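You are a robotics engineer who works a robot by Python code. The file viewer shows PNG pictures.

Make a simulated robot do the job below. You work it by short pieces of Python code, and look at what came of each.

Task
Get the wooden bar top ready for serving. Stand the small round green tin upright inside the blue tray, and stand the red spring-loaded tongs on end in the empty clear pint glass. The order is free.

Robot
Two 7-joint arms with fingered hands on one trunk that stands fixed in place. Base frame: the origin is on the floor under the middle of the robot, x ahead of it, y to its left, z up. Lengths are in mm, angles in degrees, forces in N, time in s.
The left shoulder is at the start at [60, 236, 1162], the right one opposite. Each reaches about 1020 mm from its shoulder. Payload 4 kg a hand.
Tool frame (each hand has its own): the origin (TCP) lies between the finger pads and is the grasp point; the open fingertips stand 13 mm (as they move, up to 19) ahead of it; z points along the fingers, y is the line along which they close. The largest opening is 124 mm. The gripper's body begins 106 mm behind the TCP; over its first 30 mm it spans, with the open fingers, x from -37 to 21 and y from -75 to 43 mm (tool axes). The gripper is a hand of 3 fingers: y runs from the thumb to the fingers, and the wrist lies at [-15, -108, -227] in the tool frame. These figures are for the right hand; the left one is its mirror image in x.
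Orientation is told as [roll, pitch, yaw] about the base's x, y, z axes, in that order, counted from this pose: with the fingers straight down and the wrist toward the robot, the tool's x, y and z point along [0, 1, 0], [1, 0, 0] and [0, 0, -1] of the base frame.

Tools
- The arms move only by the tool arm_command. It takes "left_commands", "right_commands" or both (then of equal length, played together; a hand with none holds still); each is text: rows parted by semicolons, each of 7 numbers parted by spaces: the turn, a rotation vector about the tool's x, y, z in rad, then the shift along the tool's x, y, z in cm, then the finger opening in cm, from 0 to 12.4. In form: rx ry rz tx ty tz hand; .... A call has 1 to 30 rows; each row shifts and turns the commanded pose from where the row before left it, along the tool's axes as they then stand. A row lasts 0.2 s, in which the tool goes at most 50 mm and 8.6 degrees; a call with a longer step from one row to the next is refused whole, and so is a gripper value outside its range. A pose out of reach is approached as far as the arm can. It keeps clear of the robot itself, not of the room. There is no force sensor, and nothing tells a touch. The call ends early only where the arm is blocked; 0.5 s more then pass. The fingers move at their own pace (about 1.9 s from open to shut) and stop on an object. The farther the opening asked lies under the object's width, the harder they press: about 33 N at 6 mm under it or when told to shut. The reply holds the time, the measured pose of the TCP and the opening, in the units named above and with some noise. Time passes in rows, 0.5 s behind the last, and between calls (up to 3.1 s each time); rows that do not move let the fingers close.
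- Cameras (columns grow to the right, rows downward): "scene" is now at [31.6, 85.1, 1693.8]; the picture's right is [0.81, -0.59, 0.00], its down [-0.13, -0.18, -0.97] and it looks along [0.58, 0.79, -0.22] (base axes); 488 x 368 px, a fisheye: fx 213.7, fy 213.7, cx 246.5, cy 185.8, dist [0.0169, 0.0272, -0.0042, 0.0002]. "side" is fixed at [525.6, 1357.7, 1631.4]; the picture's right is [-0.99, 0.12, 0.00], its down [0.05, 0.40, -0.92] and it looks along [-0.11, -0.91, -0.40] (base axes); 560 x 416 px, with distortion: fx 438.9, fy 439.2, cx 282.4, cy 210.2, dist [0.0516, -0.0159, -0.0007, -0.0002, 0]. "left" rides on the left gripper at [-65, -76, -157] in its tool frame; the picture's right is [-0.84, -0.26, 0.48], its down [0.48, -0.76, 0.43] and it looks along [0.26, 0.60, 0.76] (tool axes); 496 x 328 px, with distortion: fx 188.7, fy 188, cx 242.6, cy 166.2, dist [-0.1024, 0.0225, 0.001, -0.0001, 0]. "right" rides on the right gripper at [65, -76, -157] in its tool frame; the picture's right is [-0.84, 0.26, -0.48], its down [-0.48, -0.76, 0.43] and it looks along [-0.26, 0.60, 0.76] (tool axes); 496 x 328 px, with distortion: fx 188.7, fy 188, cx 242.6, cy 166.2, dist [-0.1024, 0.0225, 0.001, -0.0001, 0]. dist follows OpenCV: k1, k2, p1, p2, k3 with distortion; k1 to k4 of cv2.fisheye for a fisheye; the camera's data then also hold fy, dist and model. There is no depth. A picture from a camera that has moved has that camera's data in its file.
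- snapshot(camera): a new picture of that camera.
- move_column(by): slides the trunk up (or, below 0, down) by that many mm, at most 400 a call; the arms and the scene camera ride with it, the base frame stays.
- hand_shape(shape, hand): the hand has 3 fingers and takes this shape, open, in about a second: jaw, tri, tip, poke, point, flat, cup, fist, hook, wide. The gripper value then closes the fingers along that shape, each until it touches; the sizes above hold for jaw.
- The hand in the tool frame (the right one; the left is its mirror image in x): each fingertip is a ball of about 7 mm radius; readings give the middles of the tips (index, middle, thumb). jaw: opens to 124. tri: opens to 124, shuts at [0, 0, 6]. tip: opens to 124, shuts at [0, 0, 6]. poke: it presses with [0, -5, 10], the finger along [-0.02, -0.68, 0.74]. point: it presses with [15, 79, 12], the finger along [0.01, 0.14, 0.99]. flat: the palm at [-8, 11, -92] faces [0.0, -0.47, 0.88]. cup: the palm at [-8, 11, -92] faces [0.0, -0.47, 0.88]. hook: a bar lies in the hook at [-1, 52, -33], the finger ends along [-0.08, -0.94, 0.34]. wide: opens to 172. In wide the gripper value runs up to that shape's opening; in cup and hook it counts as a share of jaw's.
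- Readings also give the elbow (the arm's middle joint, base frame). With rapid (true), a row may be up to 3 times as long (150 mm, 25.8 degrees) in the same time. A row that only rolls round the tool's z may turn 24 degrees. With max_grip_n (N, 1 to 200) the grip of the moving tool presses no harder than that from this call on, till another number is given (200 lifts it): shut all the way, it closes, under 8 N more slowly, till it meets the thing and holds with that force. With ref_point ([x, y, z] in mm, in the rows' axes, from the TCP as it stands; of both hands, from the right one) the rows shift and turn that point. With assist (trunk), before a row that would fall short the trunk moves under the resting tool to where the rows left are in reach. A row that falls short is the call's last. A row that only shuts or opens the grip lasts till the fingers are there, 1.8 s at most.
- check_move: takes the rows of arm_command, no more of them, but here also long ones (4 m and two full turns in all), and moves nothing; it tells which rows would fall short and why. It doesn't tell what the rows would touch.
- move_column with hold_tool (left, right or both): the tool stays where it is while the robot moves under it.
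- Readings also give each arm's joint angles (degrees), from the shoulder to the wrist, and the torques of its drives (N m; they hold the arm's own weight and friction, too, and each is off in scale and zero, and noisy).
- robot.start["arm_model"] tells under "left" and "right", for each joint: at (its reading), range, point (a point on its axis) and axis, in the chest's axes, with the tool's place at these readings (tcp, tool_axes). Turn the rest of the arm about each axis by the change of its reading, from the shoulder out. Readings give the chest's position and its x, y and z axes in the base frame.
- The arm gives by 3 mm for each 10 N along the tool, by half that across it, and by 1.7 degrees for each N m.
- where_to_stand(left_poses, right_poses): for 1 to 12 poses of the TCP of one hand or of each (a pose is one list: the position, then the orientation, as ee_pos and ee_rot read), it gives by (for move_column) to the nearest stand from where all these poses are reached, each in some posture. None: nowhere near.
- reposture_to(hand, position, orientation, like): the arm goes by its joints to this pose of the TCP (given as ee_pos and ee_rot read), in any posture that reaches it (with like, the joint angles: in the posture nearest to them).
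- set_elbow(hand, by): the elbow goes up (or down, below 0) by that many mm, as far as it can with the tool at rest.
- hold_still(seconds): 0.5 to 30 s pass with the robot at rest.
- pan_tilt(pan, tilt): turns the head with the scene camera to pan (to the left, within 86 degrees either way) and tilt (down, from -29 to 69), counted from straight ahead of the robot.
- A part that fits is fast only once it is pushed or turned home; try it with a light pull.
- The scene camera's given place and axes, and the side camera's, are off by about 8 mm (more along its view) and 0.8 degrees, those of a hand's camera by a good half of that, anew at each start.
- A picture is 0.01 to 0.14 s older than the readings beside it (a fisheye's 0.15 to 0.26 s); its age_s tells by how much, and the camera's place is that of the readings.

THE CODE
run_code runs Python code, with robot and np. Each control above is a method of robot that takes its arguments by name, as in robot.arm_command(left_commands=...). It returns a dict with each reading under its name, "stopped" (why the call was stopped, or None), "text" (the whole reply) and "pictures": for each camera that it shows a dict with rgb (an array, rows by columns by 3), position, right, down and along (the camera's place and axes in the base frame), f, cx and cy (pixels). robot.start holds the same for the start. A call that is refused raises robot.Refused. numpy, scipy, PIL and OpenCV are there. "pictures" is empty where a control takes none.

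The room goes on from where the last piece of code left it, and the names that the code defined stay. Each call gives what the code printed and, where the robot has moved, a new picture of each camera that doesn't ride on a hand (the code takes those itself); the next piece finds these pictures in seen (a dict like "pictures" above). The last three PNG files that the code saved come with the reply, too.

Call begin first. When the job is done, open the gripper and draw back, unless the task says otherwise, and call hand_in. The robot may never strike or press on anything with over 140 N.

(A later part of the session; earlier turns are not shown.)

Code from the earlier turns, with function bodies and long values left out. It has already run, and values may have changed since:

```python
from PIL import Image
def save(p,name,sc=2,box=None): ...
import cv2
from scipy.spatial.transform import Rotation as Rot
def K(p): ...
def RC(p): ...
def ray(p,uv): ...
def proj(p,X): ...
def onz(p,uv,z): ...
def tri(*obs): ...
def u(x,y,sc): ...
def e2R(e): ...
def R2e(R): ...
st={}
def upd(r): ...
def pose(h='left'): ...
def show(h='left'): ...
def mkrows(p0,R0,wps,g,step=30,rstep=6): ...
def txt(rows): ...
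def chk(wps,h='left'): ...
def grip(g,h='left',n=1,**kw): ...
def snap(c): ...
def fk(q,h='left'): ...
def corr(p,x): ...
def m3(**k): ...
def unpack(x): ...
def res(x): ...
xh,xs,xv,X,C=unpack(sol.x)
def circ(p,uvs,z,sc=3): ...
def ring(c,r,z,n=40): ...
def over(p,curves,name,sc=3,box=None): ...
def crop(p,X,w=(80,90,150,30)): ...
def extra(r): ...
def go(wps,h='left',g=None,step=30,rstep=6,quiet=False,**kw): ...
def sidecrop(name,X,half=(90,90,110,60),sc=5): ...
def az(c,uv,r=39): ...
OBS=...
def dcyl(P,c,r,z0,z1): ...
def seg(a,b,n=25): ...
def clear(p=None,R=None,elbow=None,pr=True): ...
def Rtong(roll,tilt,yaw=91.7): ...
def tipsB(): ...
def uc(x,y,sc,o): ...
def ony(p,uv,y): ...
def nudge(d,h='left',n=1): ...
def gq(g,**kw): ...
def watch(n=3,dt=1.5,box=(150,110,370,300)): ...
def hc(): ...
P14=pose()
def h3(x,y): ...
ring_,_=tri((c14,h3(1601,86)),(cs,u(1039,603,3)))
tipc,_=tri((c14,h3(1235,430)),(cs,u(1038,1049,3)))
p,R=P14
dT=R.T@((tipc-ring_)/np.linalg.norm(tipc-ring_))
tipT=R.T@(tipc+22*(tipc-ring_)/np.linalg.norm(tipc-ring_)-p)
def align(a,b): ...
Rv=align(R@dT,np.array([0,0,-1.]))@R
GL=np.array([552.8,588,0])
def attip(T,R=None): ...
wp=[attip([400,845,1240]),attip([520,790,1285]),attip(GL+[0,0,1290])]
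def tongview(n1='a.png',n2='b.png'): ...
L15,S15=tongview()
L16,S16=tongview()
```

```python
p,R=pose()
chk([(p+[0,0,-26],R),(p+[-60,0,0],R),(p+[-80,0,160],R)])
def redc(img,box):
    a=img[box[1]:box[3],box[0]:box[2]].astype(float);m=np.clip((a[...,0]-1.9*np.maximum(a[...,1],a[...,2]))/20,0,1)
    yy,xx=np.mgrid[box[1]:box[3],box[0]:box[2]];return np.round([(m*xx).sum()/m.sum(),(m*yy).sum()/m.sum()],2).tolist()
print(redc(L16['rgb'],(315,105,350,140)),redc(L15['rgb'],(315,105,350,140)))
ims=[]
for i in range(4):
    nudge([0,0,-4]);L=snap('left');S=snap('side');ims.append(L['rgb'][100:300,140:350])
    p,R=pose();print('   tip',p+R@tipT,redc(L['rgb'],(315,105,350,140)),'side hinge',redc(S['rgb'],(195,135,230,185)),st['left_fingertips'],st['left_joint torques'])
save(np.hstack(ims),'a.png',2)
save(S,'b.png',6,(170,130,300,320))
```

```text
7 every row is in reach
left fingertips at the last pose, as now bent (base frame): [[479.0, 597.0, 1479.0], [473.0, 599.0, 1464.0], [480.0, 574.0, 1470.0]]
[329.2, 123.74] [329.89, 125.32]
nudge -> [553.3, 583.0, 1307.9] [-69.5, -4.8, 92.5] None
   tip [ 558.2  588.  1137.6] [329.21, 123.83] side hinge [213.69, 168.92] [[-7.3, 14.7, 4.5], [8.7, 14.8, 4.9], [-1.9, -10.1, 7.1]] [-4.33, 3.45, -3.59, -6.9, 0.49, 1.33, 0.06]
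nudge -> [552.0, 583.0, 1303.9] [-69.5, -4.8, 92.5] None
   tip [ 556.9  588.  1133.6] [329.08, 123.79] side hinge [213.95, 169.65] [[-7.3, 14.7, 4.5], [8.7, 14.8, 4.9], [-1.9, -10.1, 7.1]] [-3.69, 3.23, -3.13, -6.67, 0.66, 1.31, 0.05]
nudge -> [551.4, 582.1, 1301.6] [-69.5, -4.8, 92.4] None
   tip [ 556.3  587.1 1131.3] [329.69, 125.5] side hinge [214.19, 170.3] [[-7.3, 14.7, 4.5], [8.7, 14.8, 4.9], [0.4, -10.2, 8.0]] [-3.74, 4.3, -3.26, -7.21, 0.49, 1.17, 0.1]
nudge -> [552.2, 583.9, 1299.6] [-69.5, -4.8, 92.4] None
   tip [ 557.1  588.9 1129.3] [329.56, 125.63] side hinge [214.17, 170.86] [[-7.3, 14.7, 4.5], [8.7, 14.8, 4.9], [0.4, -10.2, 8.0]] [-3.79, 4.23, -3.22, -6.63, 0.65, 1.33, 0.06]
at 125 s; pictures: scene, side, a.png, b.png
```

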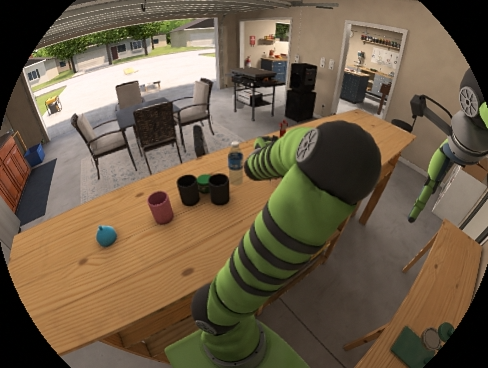

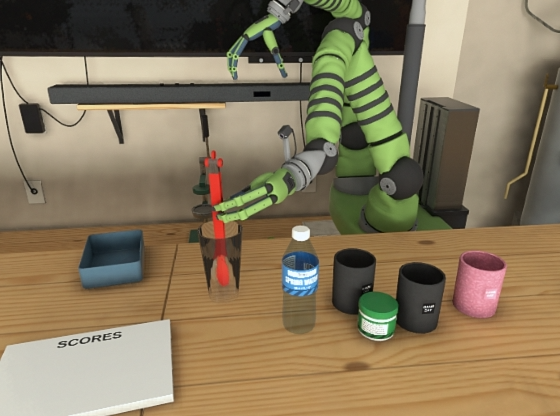

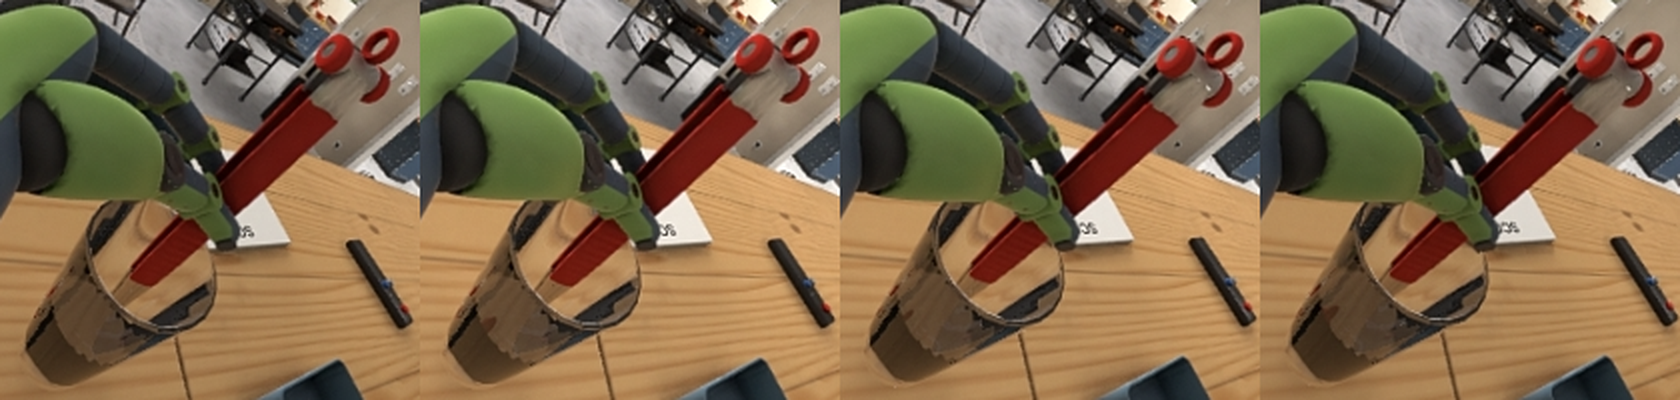

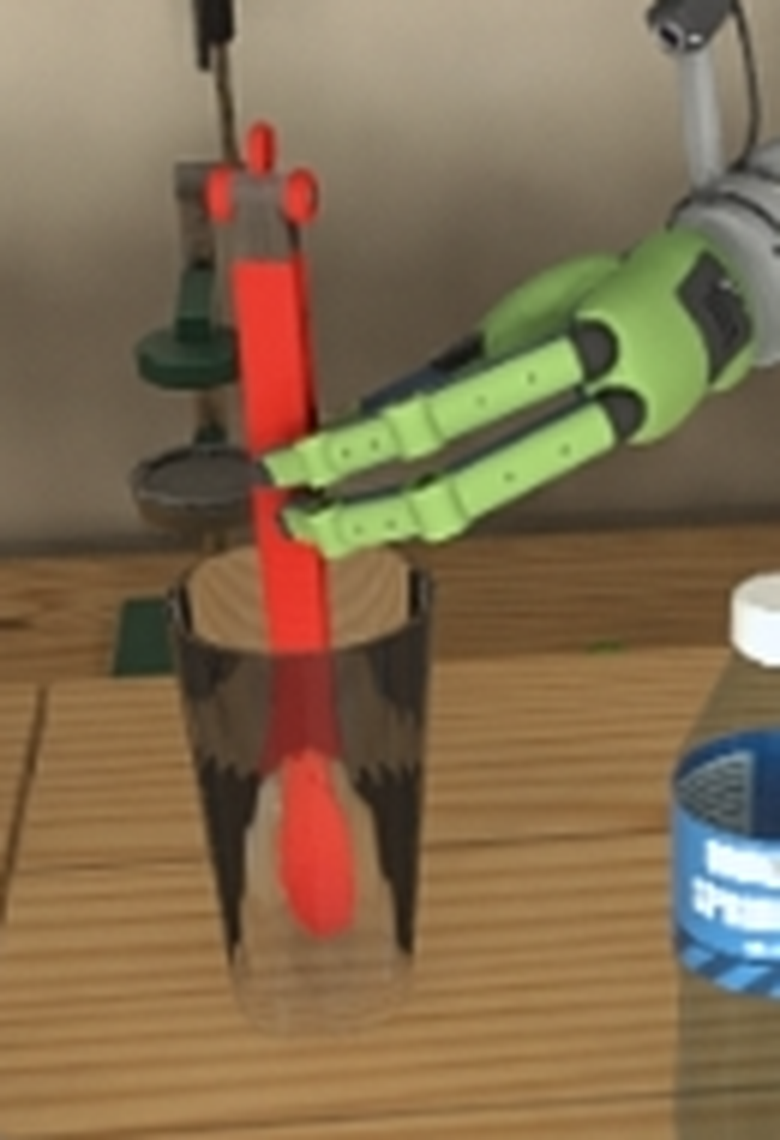

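```python
def hingerow(S): return redc(S['rgb'],(200,145,228,172))
print(hingerow(S))
for i in range(4):
    nudge([0,0,-3]);L=snap('left');S=snap('side')
    p,R=pose();print('   tip',p+R@tipT,redc(L['rgb'],(315,105,350,140)),'side hinge',hingerow(S),st['left_fingertips'],st['left_joint torques'])
    if abs(st['left_fingertips'][0][0]+7.3)>1.5: break
save(L,'a.png',5,(130,90,380,328))
save(S,'b.png',6,(170,130,300,320))
```

```text
[213.28, 159.93]
nudge -> [552.8, 582.4, 1294.3] [-69.5, -4.8, 92.5] None
   tip [ 557.7  587.4 1124. ] [329.54, 125.65] side hinge [213.33, 161.61] [[-7.3, 14.7, 4.5], [8.7, 14.8, 4.9], [0.4, -10.2, 8.0]] [-3.76, 3.81, -3.3, -6.62, 0.66, 1.34, 0.06]
nudge -> [551.6, 582.9, 1290.5] [-69.5, -4.8, 92.5] None
   tip [ 556.5  587.9 1120.2] [329.53, 125.73] side hinge [213.52, 163.53] [[-7.3, 14.7, 4.5], [8.7, 14.8, 4.9], [0.4, -10.2, 8.0]] [-4.58, 3.85, -3.76, -6.58, 0.55, 1.33, 0.08]
nudge -> [552.1, 583.0, 1289.9] [-69.7, -4.9, 92.6] None
   tip [ 557.6  588.4 1119.7] [329.86, 125.13] side hinge [213.83, 163.82] [[-7.3, 14.7, 4.5], [8.7, 14.8, 4.9], [0.4, -10.2, 8.0]] [-3.48, 3.97, -2.32, -4.38, -0.13, 0.34, -0.19]
nudge -> [551.2, 582.8, 1290.0] [-69.8, -5.0, 92.6] None
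   tip [ 556.9  588.5 1119.8] [329.73, 124.29] side hinge [213.75, 164.01] [[-7.3, 14.7, 4.5], [8.7, 14.8, 4.9], [-1.3, -10.7, 7.7]] [-2.63, 4.89, -0.94, -2.48, -0.84, -0.5, -0.41]
at 128 s; pictures: scene, side, a.png, b.png
```

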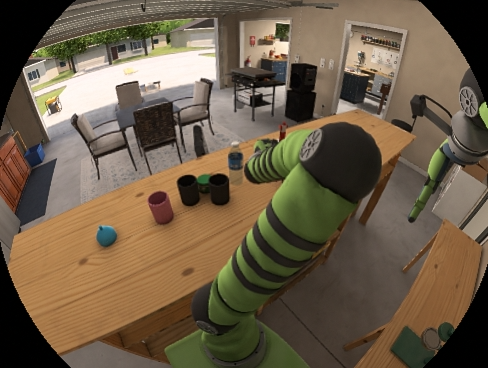

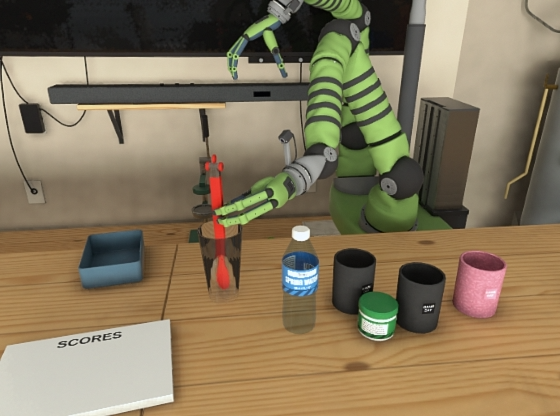

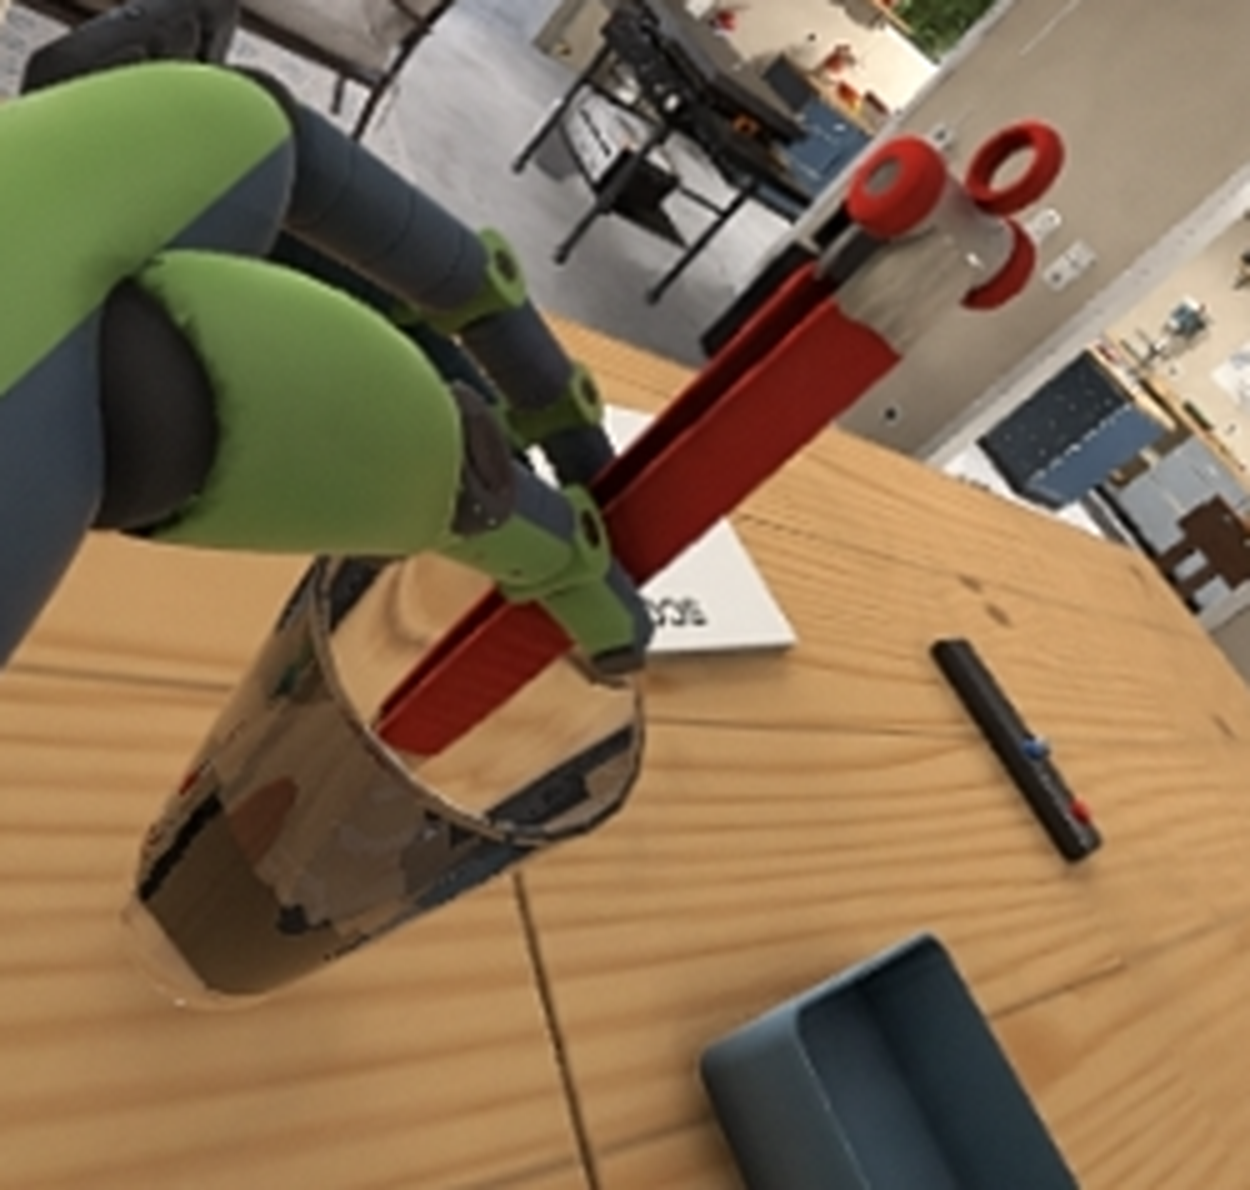

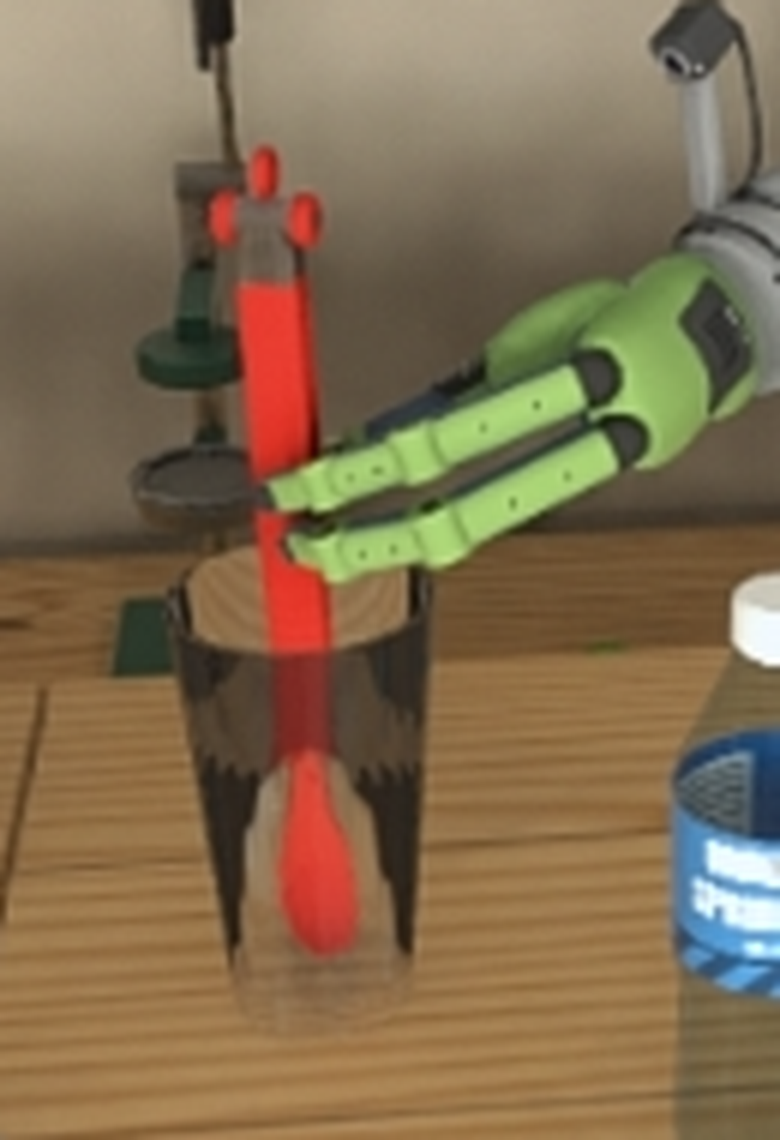

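```python
nudge([0,0,4.5]);print(st['left_joint torques'])
p,R=pose();T=p+R@tipT
dirn=np.array([0.86,-0.5,0]);Q=Rot.from_rotvec(np.cross([0,0,1],dirn)*np.radians(4)).as_matrix()
go([(T+Q@(p-T),Q@R)],step=4,rstep=1.5)
ims=[];sd=[]
for g in (18,28,45,64):
    gq(g);upd(robot.hold_still(seconds=0.6));ims.append(snap('left')['rgb'][100:300,140:370]);sd.append(snap('side')['rgb'][135:315,175:290])
save(np.hstack(ims),'a.png',2);save(np.hstack(sd),'b.png',3.8)
```

```text
nudge -> [551.5, 583.1, 1290.5] [-69.5, -4.8, 92.5] None
[-4.18, 4.81, -3.01, -6.07, 0.2, 0.73, 0.01]
NOTE ["left joints allow a turn about the tool's z of: [10.0, -80.0]"]
t 129.6 stop None pos [562.1, 576.2, 1290.6] rot [-65.9, -6.7, 92.4] w 12.1 
  q [125.8, -43.0, 72.0, 131.2, 160.6, 35.7, -67.6] elbow [242.1, 160.7, 1562.5] chest [1.1, 0.8, 1215.7] 
  tq [-3.92, 4.76, -2.77, -4.81, -0.03, 0.29, -0.14] tips [[-6.2, 14.1, 4.9], [8.8, 15.4, 6.7], [-1.3, -10.7, 7.7]]
  err [-0.4  1.  -0.4] 0.4
18 w 15.3 [[-6.3, 13.9, 4.8], [9.4, 14.6, 3.8], [-0.2, -11.2, 7.7]] [562.0, 576.1, 1289.6] None
28 w 21.7 [[-8.7, 15.8, 2.8], [9.2, 17.3, 3.7], [1.1, -10.4, 8.6]] [562.0, 576.4, 1289.6] None
45 w 45.9 [[-8.3, 29.8, 4.4], [9.2, 30.0, 4.6], [-0.4, -30.8, 6.6]] [562.4, 576.6, 1289.0] None
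64 w 62.8 [[-8.1, 38.1, 5.3], [8.7, 39.4, 5.2], [-0.1, -40.7, 6.9]] [562.5, 576.6, 1289.0] None
at 137 s; pictures: scene, side, a.png, b.png
```

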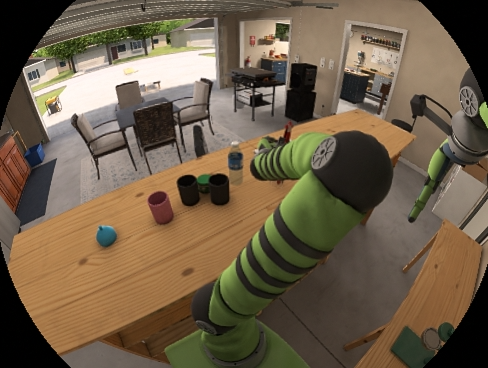

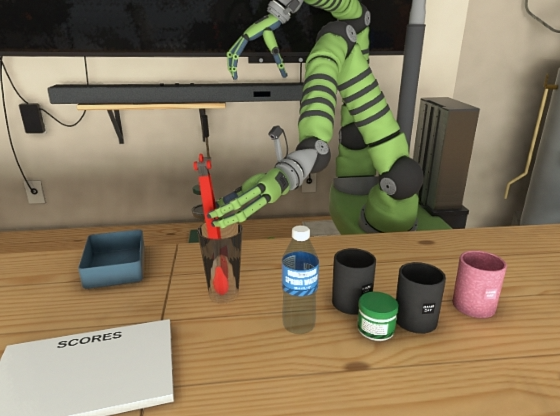

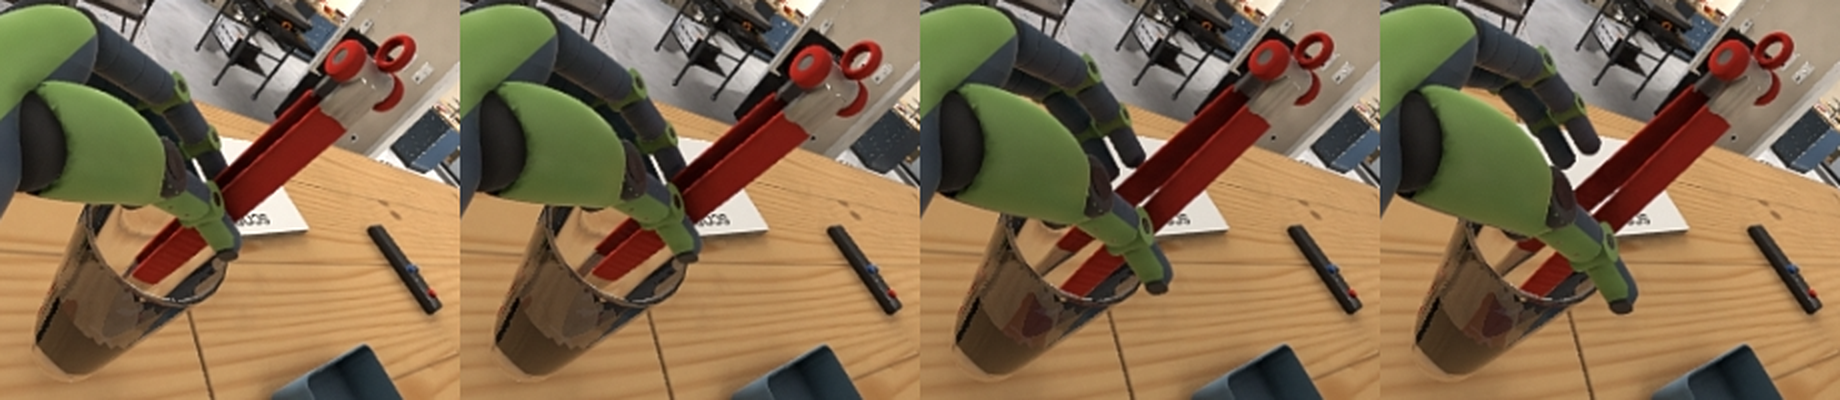

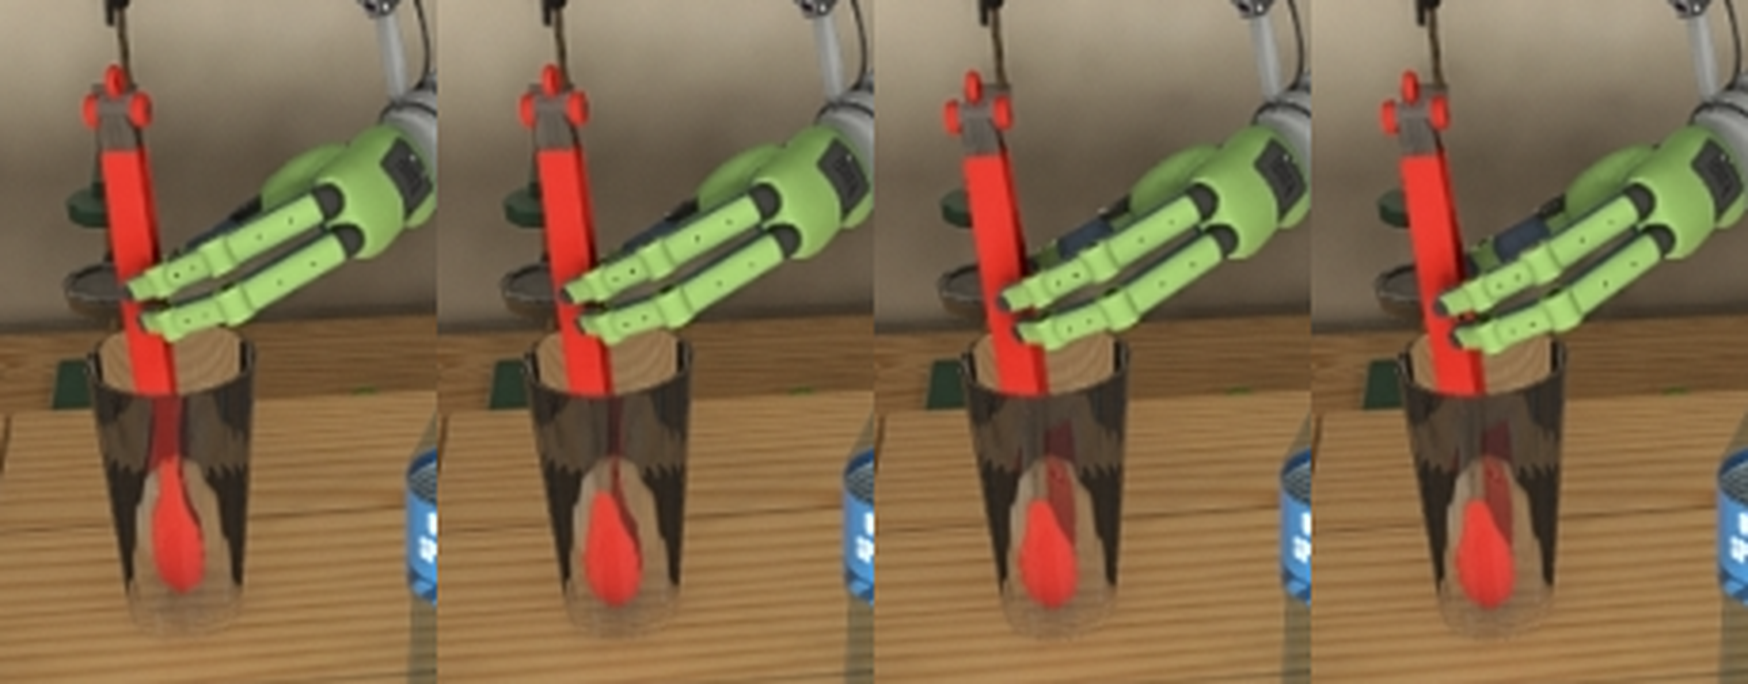

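```python
p,R=pose()
wp=[(p-65*R[:,2]+[0,-3,5],R),(p-90*R[:,2]+[0,-3,130],R)]
for w in wp: clear(w[0],w[1])
chk(wp)
go(wp,step=14);clear()
L17=snap('left');save(L17,'a.png',3);save(snap('side'),'b.png',4,(130,20,380,320))
```

```text
clear [(88, 'thumb', 'glass'), (89, 'palm', 'bottle'), (113, 'palm', 'glass'), (145, 'palm', 'cup2')]
  clear [(191, 'palm', 'bottle'), (215, 'thumb', 'bottle'), (215, 'thumb', 'glass'), (238, 'palm', 'glass')]
5 every row is in reach
left fingertips at the last pose, as now bent (base frame): [[486.0, 605.0, 1465.0], [479.0, 606.0, 1449.0], [487.0, 527.0, 1448.0]]
NOTE ["left joints allow a turn about the tool's z of: [150.0, -290.0]"]
t 140.8 stop None pos [479.4, 565.1, 1455.5] rot [-65.9, -6.6, 92.6] w 62.8 
  q [78.9, -36.2, 31.2, 125.5, 125.5, 8.8, -52.6] elbow [40.9, 156.2, 1609.1] chest [0.0, 1.8, 1216.5] 
  tq [-1.12, -4.2, -0.08, -8.91, 0.03, 0.68, 0.07] tips [[-8.1, 38.1, 5.3], [8.7, 39.4, 5.2], [-0.1, -40.7, 6.9]]
  err [1.1 0.7 0. ] 0.1
  clear [(191, 'palm', 'bottle'), (216, 'thumb', 'bottle'), (216, 'thumb', 'glass'), (239, 'palm', 'glass')]
at 141 s; pictures: scene, side, a.png, b.png
```

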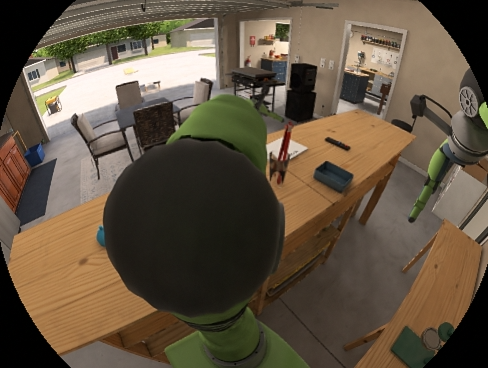

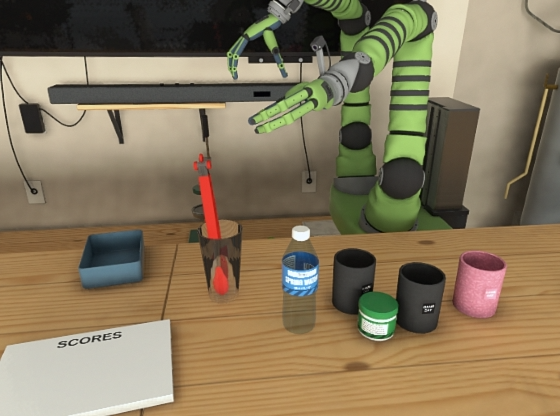

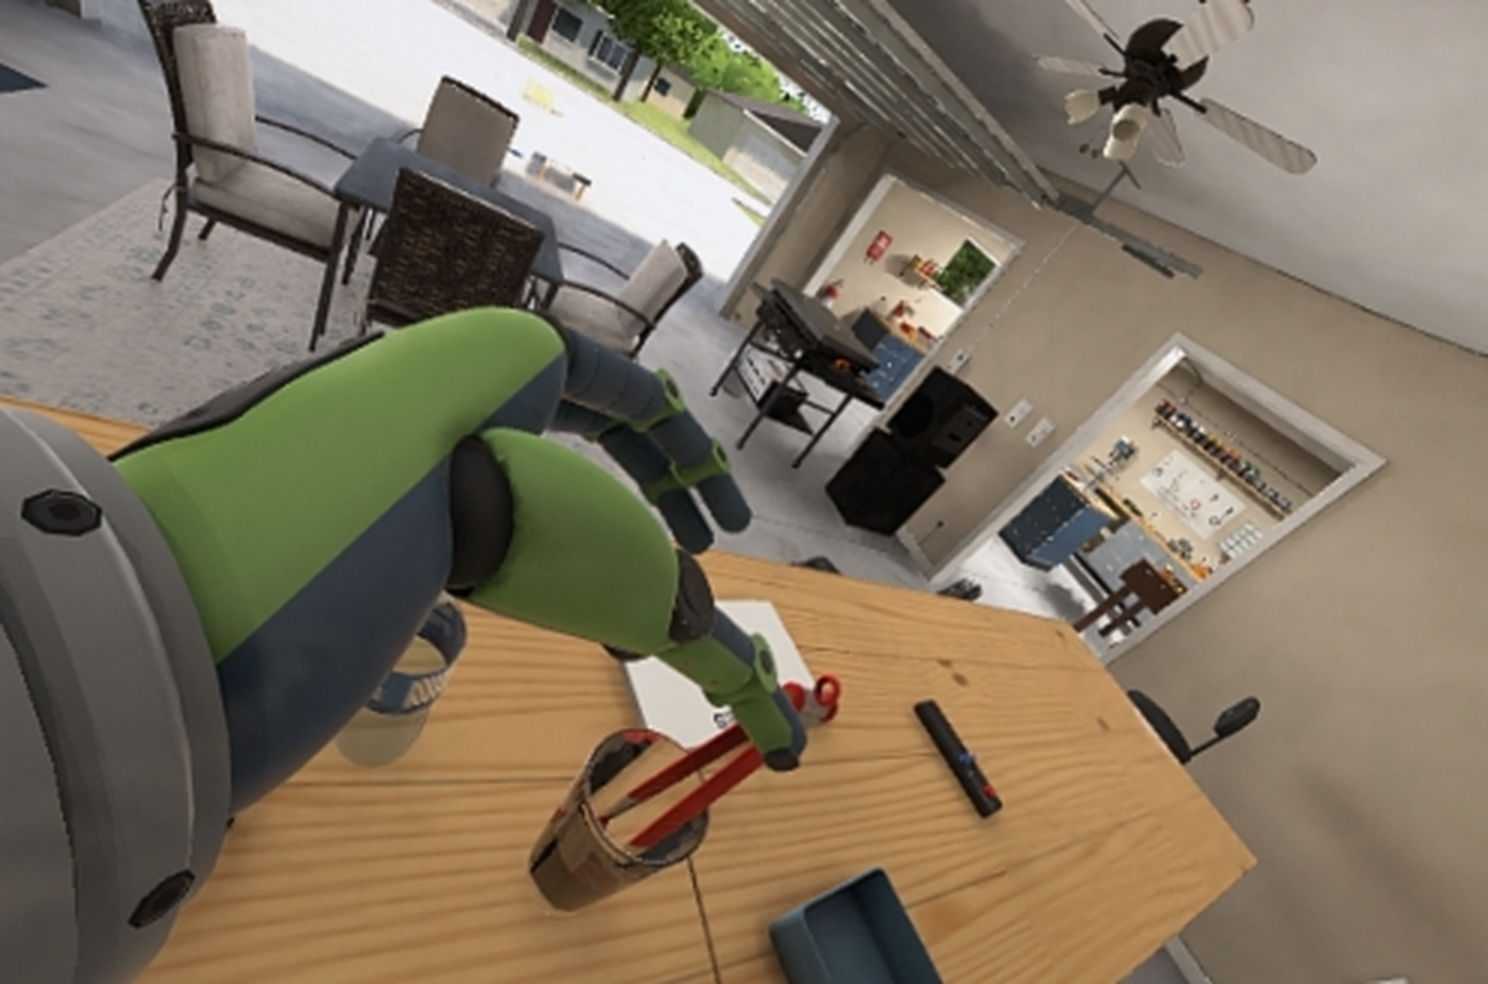

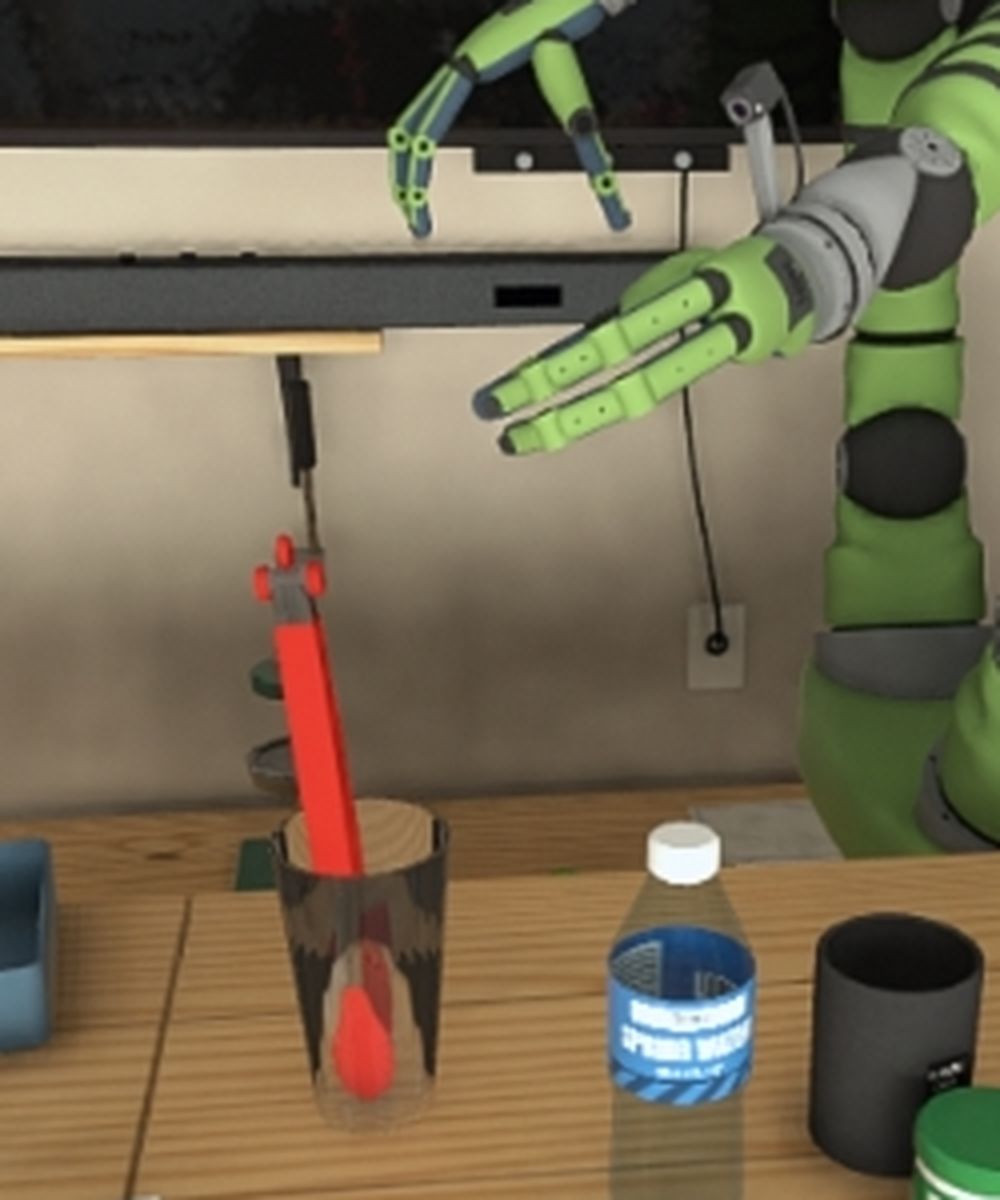

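```python
OBS['tongs']=[((565,585),45,1257,1410)]
del OBS['tin']
TIN=np.array([282.7,730.5,0]);yaw=60;hh=np.array([np.cos(np.radians(yaw)),np.sin(np.radians(yaw)),0])
Rg=e2R([0,0,yaw]);Pg=TIN-6*hh+[0,0,1156]
p,R=pose()
Rm=R@Rot.from_rotvec(Rot.from_matrix(R.T@Rg).as_rotvec()*0.4).as_matrix()
wp=[([400,700,1450],Rm),(Pg+[0,0,260],Rg),(Pg+[0,0,110],Rg)]
chk(wp);clear(Pg,Rg,np.array([100,380,1590]))
go(wp,g=100,step=28);clear()
upd(robot.hold_still(seconds=0.5))
L18=snap('left');c18=corr(L18,xh)
over(c18,[ring(TIN,33.5,1165),ring((201.7,710),39,1210),ring((304.5,647),39,1210)],'a.png')
```

```text
14 every row is in reach
left fingertips at the last pose, as now bent (base frame): [[307.0, 757.0, 1260.0], [293.0, 765.0, 1260.0], [261.0, 693.0, 1259.0]]
  clear [(6, 'thumb', 'cup1'), (8, 'thumb', 'cup2'), (40, 'palm', 'cup1'), (46, 'palm', 'cup2')]
NOTE ["left joints allow a turn about the tool's z of: [30.0, -160.0]"]
t 145.7 stop None pos [279.7, 727.8, 1266.4] rot [-0.2, -0.3, 60.1] w 100.0 
  q [-4.9, -23.2, -47.4, 108.6, 126.6, -42.1, -145.5] elbow [-66.5, 402.9, 1554.0] chest [-0.6, 1.2, 1217.5] 
  tq [1.13, 1.78, 6.1, -6.81, -0.37, 0.79, 0.12] tips [[-8.2, 56.8, 4.4], [8.8, 56.6, 4.5], [0.5, -58.3, 3.6]]
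  err [ 0.  -2.5 -0.4] 0.4
  clear [(91, 'thumb', 'cup1'), (92, 'thumb', 'cup2'), (109, 'palm', 'bottle'), (121, 'thumb', 'bottle')]
at 146 s; pictures: scene, side, a.png
```

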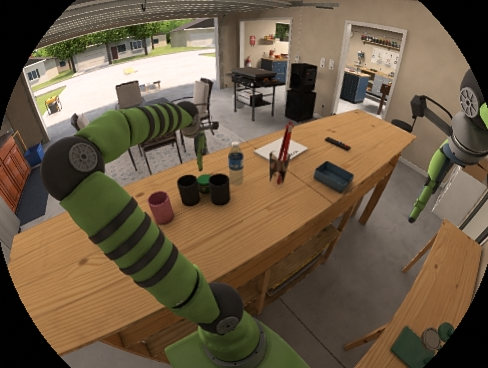

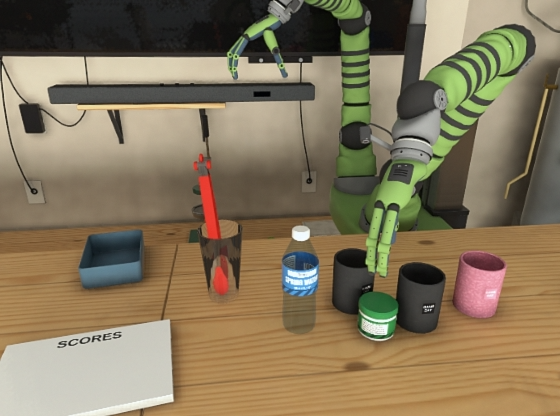

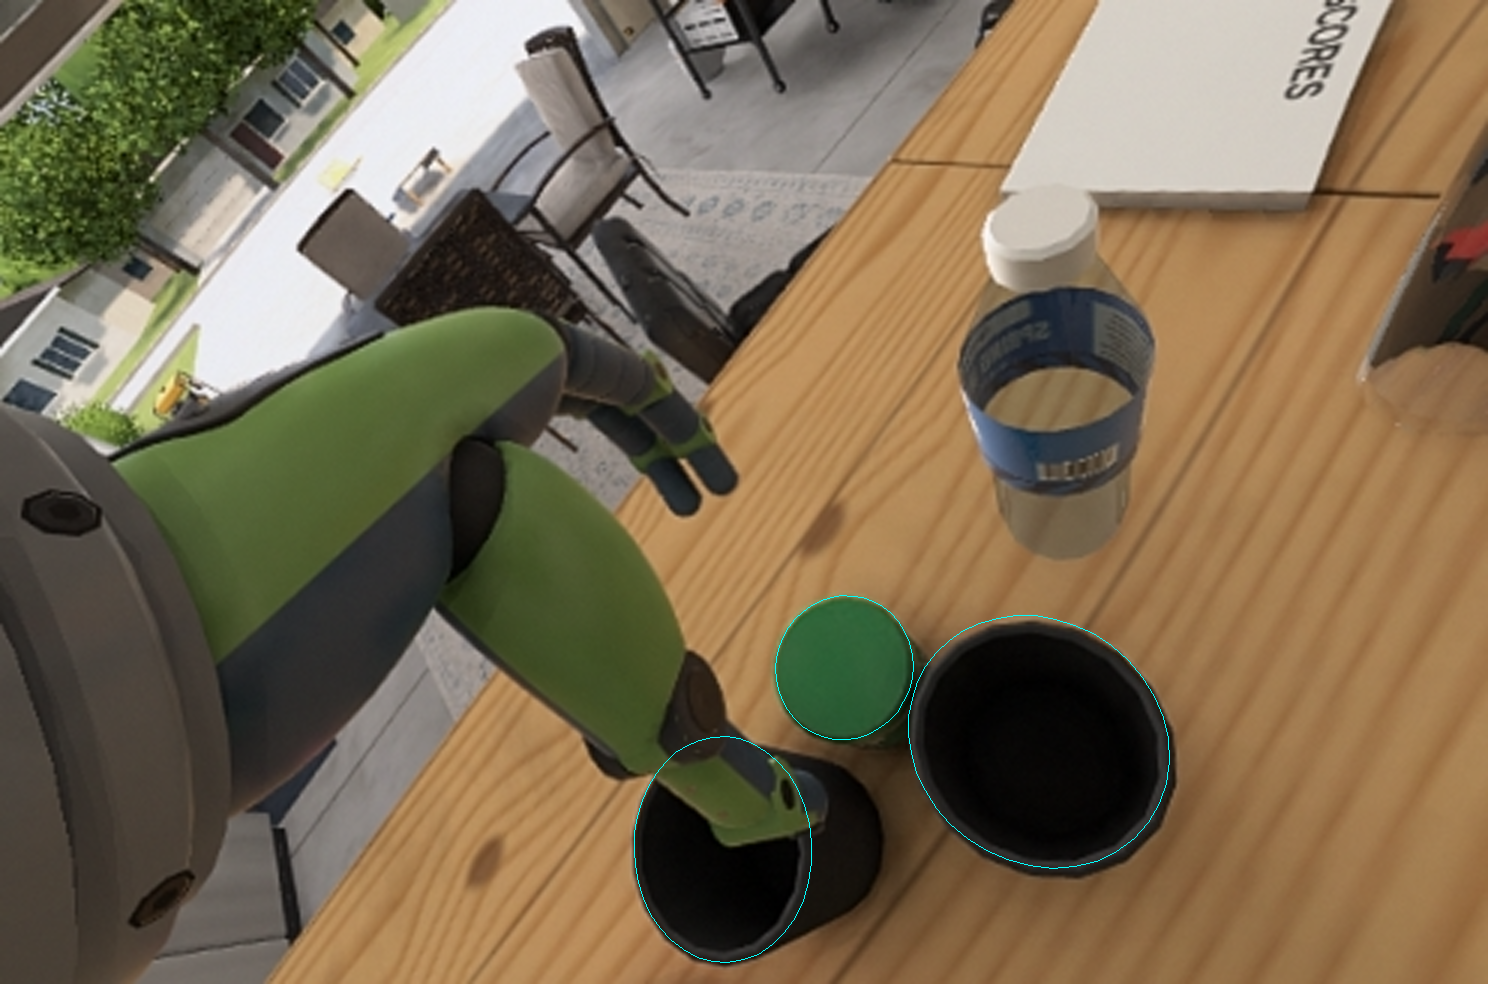

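```python
ims=[]
for g in (108,100,94,88,82,76,70,64,76,88):
    gq(g);upd(robot.hold_still(seconds=0.5));im=snap('left')['rgb'][190:300,190:295].copy()
    im=cv2.resize(im,None,fx=3.3,fy=3.3,interpolation=cv2.INTER_CUBIC);cv2.putText(im,str(g),(5,25),0,0.9,(255,255,0),2);ims.append(im)
Image.fromarray(np.vstack([np.hstack(ims[:5]),np.hstack(ims[5:])])).save('a.png')
```

```text
108 w 107.5 [[-7.1, 60.5, 5.0], [8.9, 60.4, 4.9], [0.3, -62.5, 4.4]] [279.6, 727.7, 1266.5] None
100 w 95.7 [[-7.9, 55.4, 4.8], [9.2, 56.1, 5.0], [0.9, -59.0, 5.0]] [279.6, 727.7, 1266.5] None
94 w 94.1 [[-7.4, 53.2, 4.8], [9.1, 54.3, 5.1], [-0.2, -54.5, 6.2]] [279.6, 727.7, 1266.5] None
88 w 89.4 [[-7.4, 52.0, 5.0], [8.5, 50.9, 4.4], [0.1, -52.3, 4.9]] [279.6, 727.7, 1266.5] None
82 w 81.0 [[-8.1, 47.9, 4.9], [9.2, 48.0, 4.1], [0.0, -47.8, 5.4]] [279.6, 727.7, 1266.5] None
76 w 76.6 [[-9.3, 45.5, 5.7], [9.1, 46.4, 5.3], [0.2, -45.7, 5.1]] [279.6, 727.7, 1266.5] None
70 w 70.0 [[-7.9, 42.4, 5.0], [8.7, 43.9, 4.6], [0.1, -43.7, 5.4]] [279.6, 727.7, 1266.5] None
64 w 64.9 [[-7.6, 39.1, 5.1], [9.0, 38.7, 4.7], [-0.4, -39.8, 5.9]] [279.6, 727.7, 1266.5] None
76 w 75.7 [[-8.7, 44.8, 4.6], [8.2, 44.8, 5.1], [0.0, -46.0, 5.5]] [279.6, 727.7, 1266.5] None
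88 w 88.2 [[-8.6, 50.4, 4.4], [8.7, 50.6, 4.9], [-0.1, -52.0, 4.1]] [279.6, 727.7, 1266.5] None
at 161 s; pictures: scene, side, a.png
```

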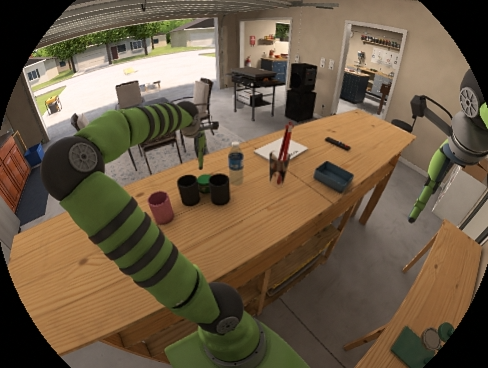

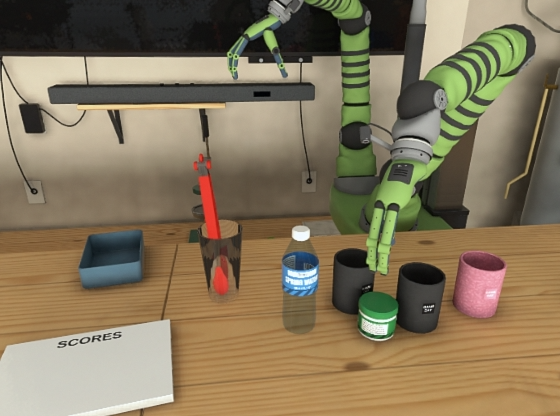

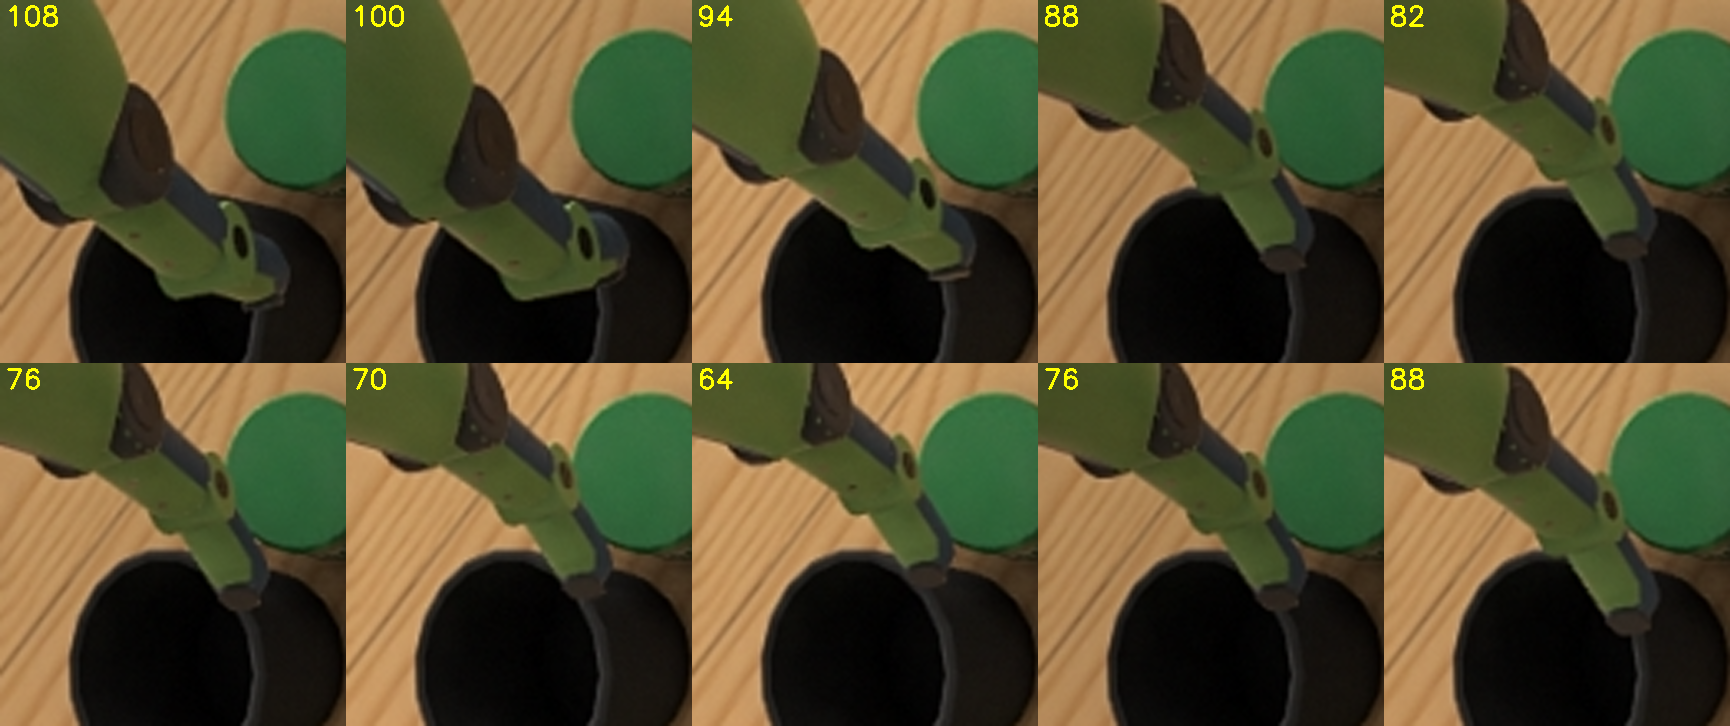

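```python
print(circ(c18,[(909,735),(1030,620),(1176,765),(1065,877),(950,645),(1140,660),(960,840),(1150,840)],1210))
go([(Pg+[0,0,35],Rg)],g=90,step=15);clear()
go([(Pg+[0,0,14],Rg)],step=8,quiet=True)
go([(Pg,Rg)],step=6);clear()
box=(160,110,340,300)
a=[hc()];sd=[crop(snap('side'),TIN+[0,0,1160],(60,60,80,40))]
gq(0,max_grip_n=6)
a+=watch(3,1.5,box);sd.append(crop(snap('side'),TIN+[0,0,1160],(60,60,80,40)))
save(np.hstack(a),'a.png',2.5);save(np.hstack(sd),'b.png',6)
```

```text
(array([304. , 644.8,  39.8]), array([ 0.3, -1. , -0.8, -0.2, -0.2,  1.7,  0.4, -0.1]))
NOTE ["left joints allow a turn about the tool's z of: [30.0, -260.0]"]
t 162.2 stop None pos [279.4, 724.3, 1190.0] rot [0.2, -0.1, 59.5] w 90.8 
  q [-3.7, -17.9, -54.5, 116.1, 122.8, -28.6, -140.4] elbow [-41.8, 403.8, 1565.8] chest [-0.4, 1.2, 1217.7] 
  tq [0.75, 0.66, 5.19, -6.56, -0.32, 0.75, 0.1] tips [[-8.3, 51.8, 4.9], [9.2, 51.8, 4.2], [-0.1, -53.4, 3.7]]
  err [0.3 1.  1. ] 0.5
  clear [(20, 'thumb', 'cup1'), (22, 'thumb', 'cup2'), (66, 'palm', 'cup1'), (70, 'palm', 'cup2')]
NOTE ["left joints allow a turn about the tool's z of: [30.0, -260.0]"]
NOTE ["left joints allow a turn about the tool's z of: [30.0, -260.0]"]
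t 164.7 stop None pos [278.8, 725.7, 1156.3] rot [0.2, 0.1, 60.1] w 90.8 
  q [-3.8, -13.8, -59.1, 118.5, 121.5, -21.7, -137.5] elbow [-14.2, 406.8, 1569.7] chest [-0.4, 1.2, 1217.7] 
  tq [-0.25, -0.1, 4.5, -6.94, -0.15, 0.73, 0.08] tips [[-8.3, 51.8, 4.9], [9.2, 51.8, 4.2], [-0.1, -53.4, 3.7]]
  err [ 0.9 -0.4 -0.3] 0.2
  clear [(5, 'thumb', 'cup1'), (9, 'thumb', 'cup2'), (40, 'palm', 'cup1'), (47, 'palm', 'cup2')]
0 w 76.5 [[-7.7, 44.0, 3.5], [9.1, 45.2, 4.3], [-0.7, -46.3, 4.8]] [278.9, 725.5, 1156.8] None
167.6 w 76.3 [[-7.7, 43.8, 4.7], [9.1, 45.2, 4.3], [-0.7, -46.3, 4.8]] [279.9, 725.5, 1156.7]
169.1 w 76.2 [[-7.7, 43.8, 4.7], [9.1, 44.3, 5.1], [0.4, -46.0, 4.7]] [280.0, 725.4, 1156.7]
170.6 w 76.2 [[-7.7, 43.8, 4.7], [9.1, 44.3, 5.1], [-0.8, -46.9, 5.3]] [279.9, 725.5, 1156.7]
at 171 s; pictures: scene, side, a.png, b.png
```

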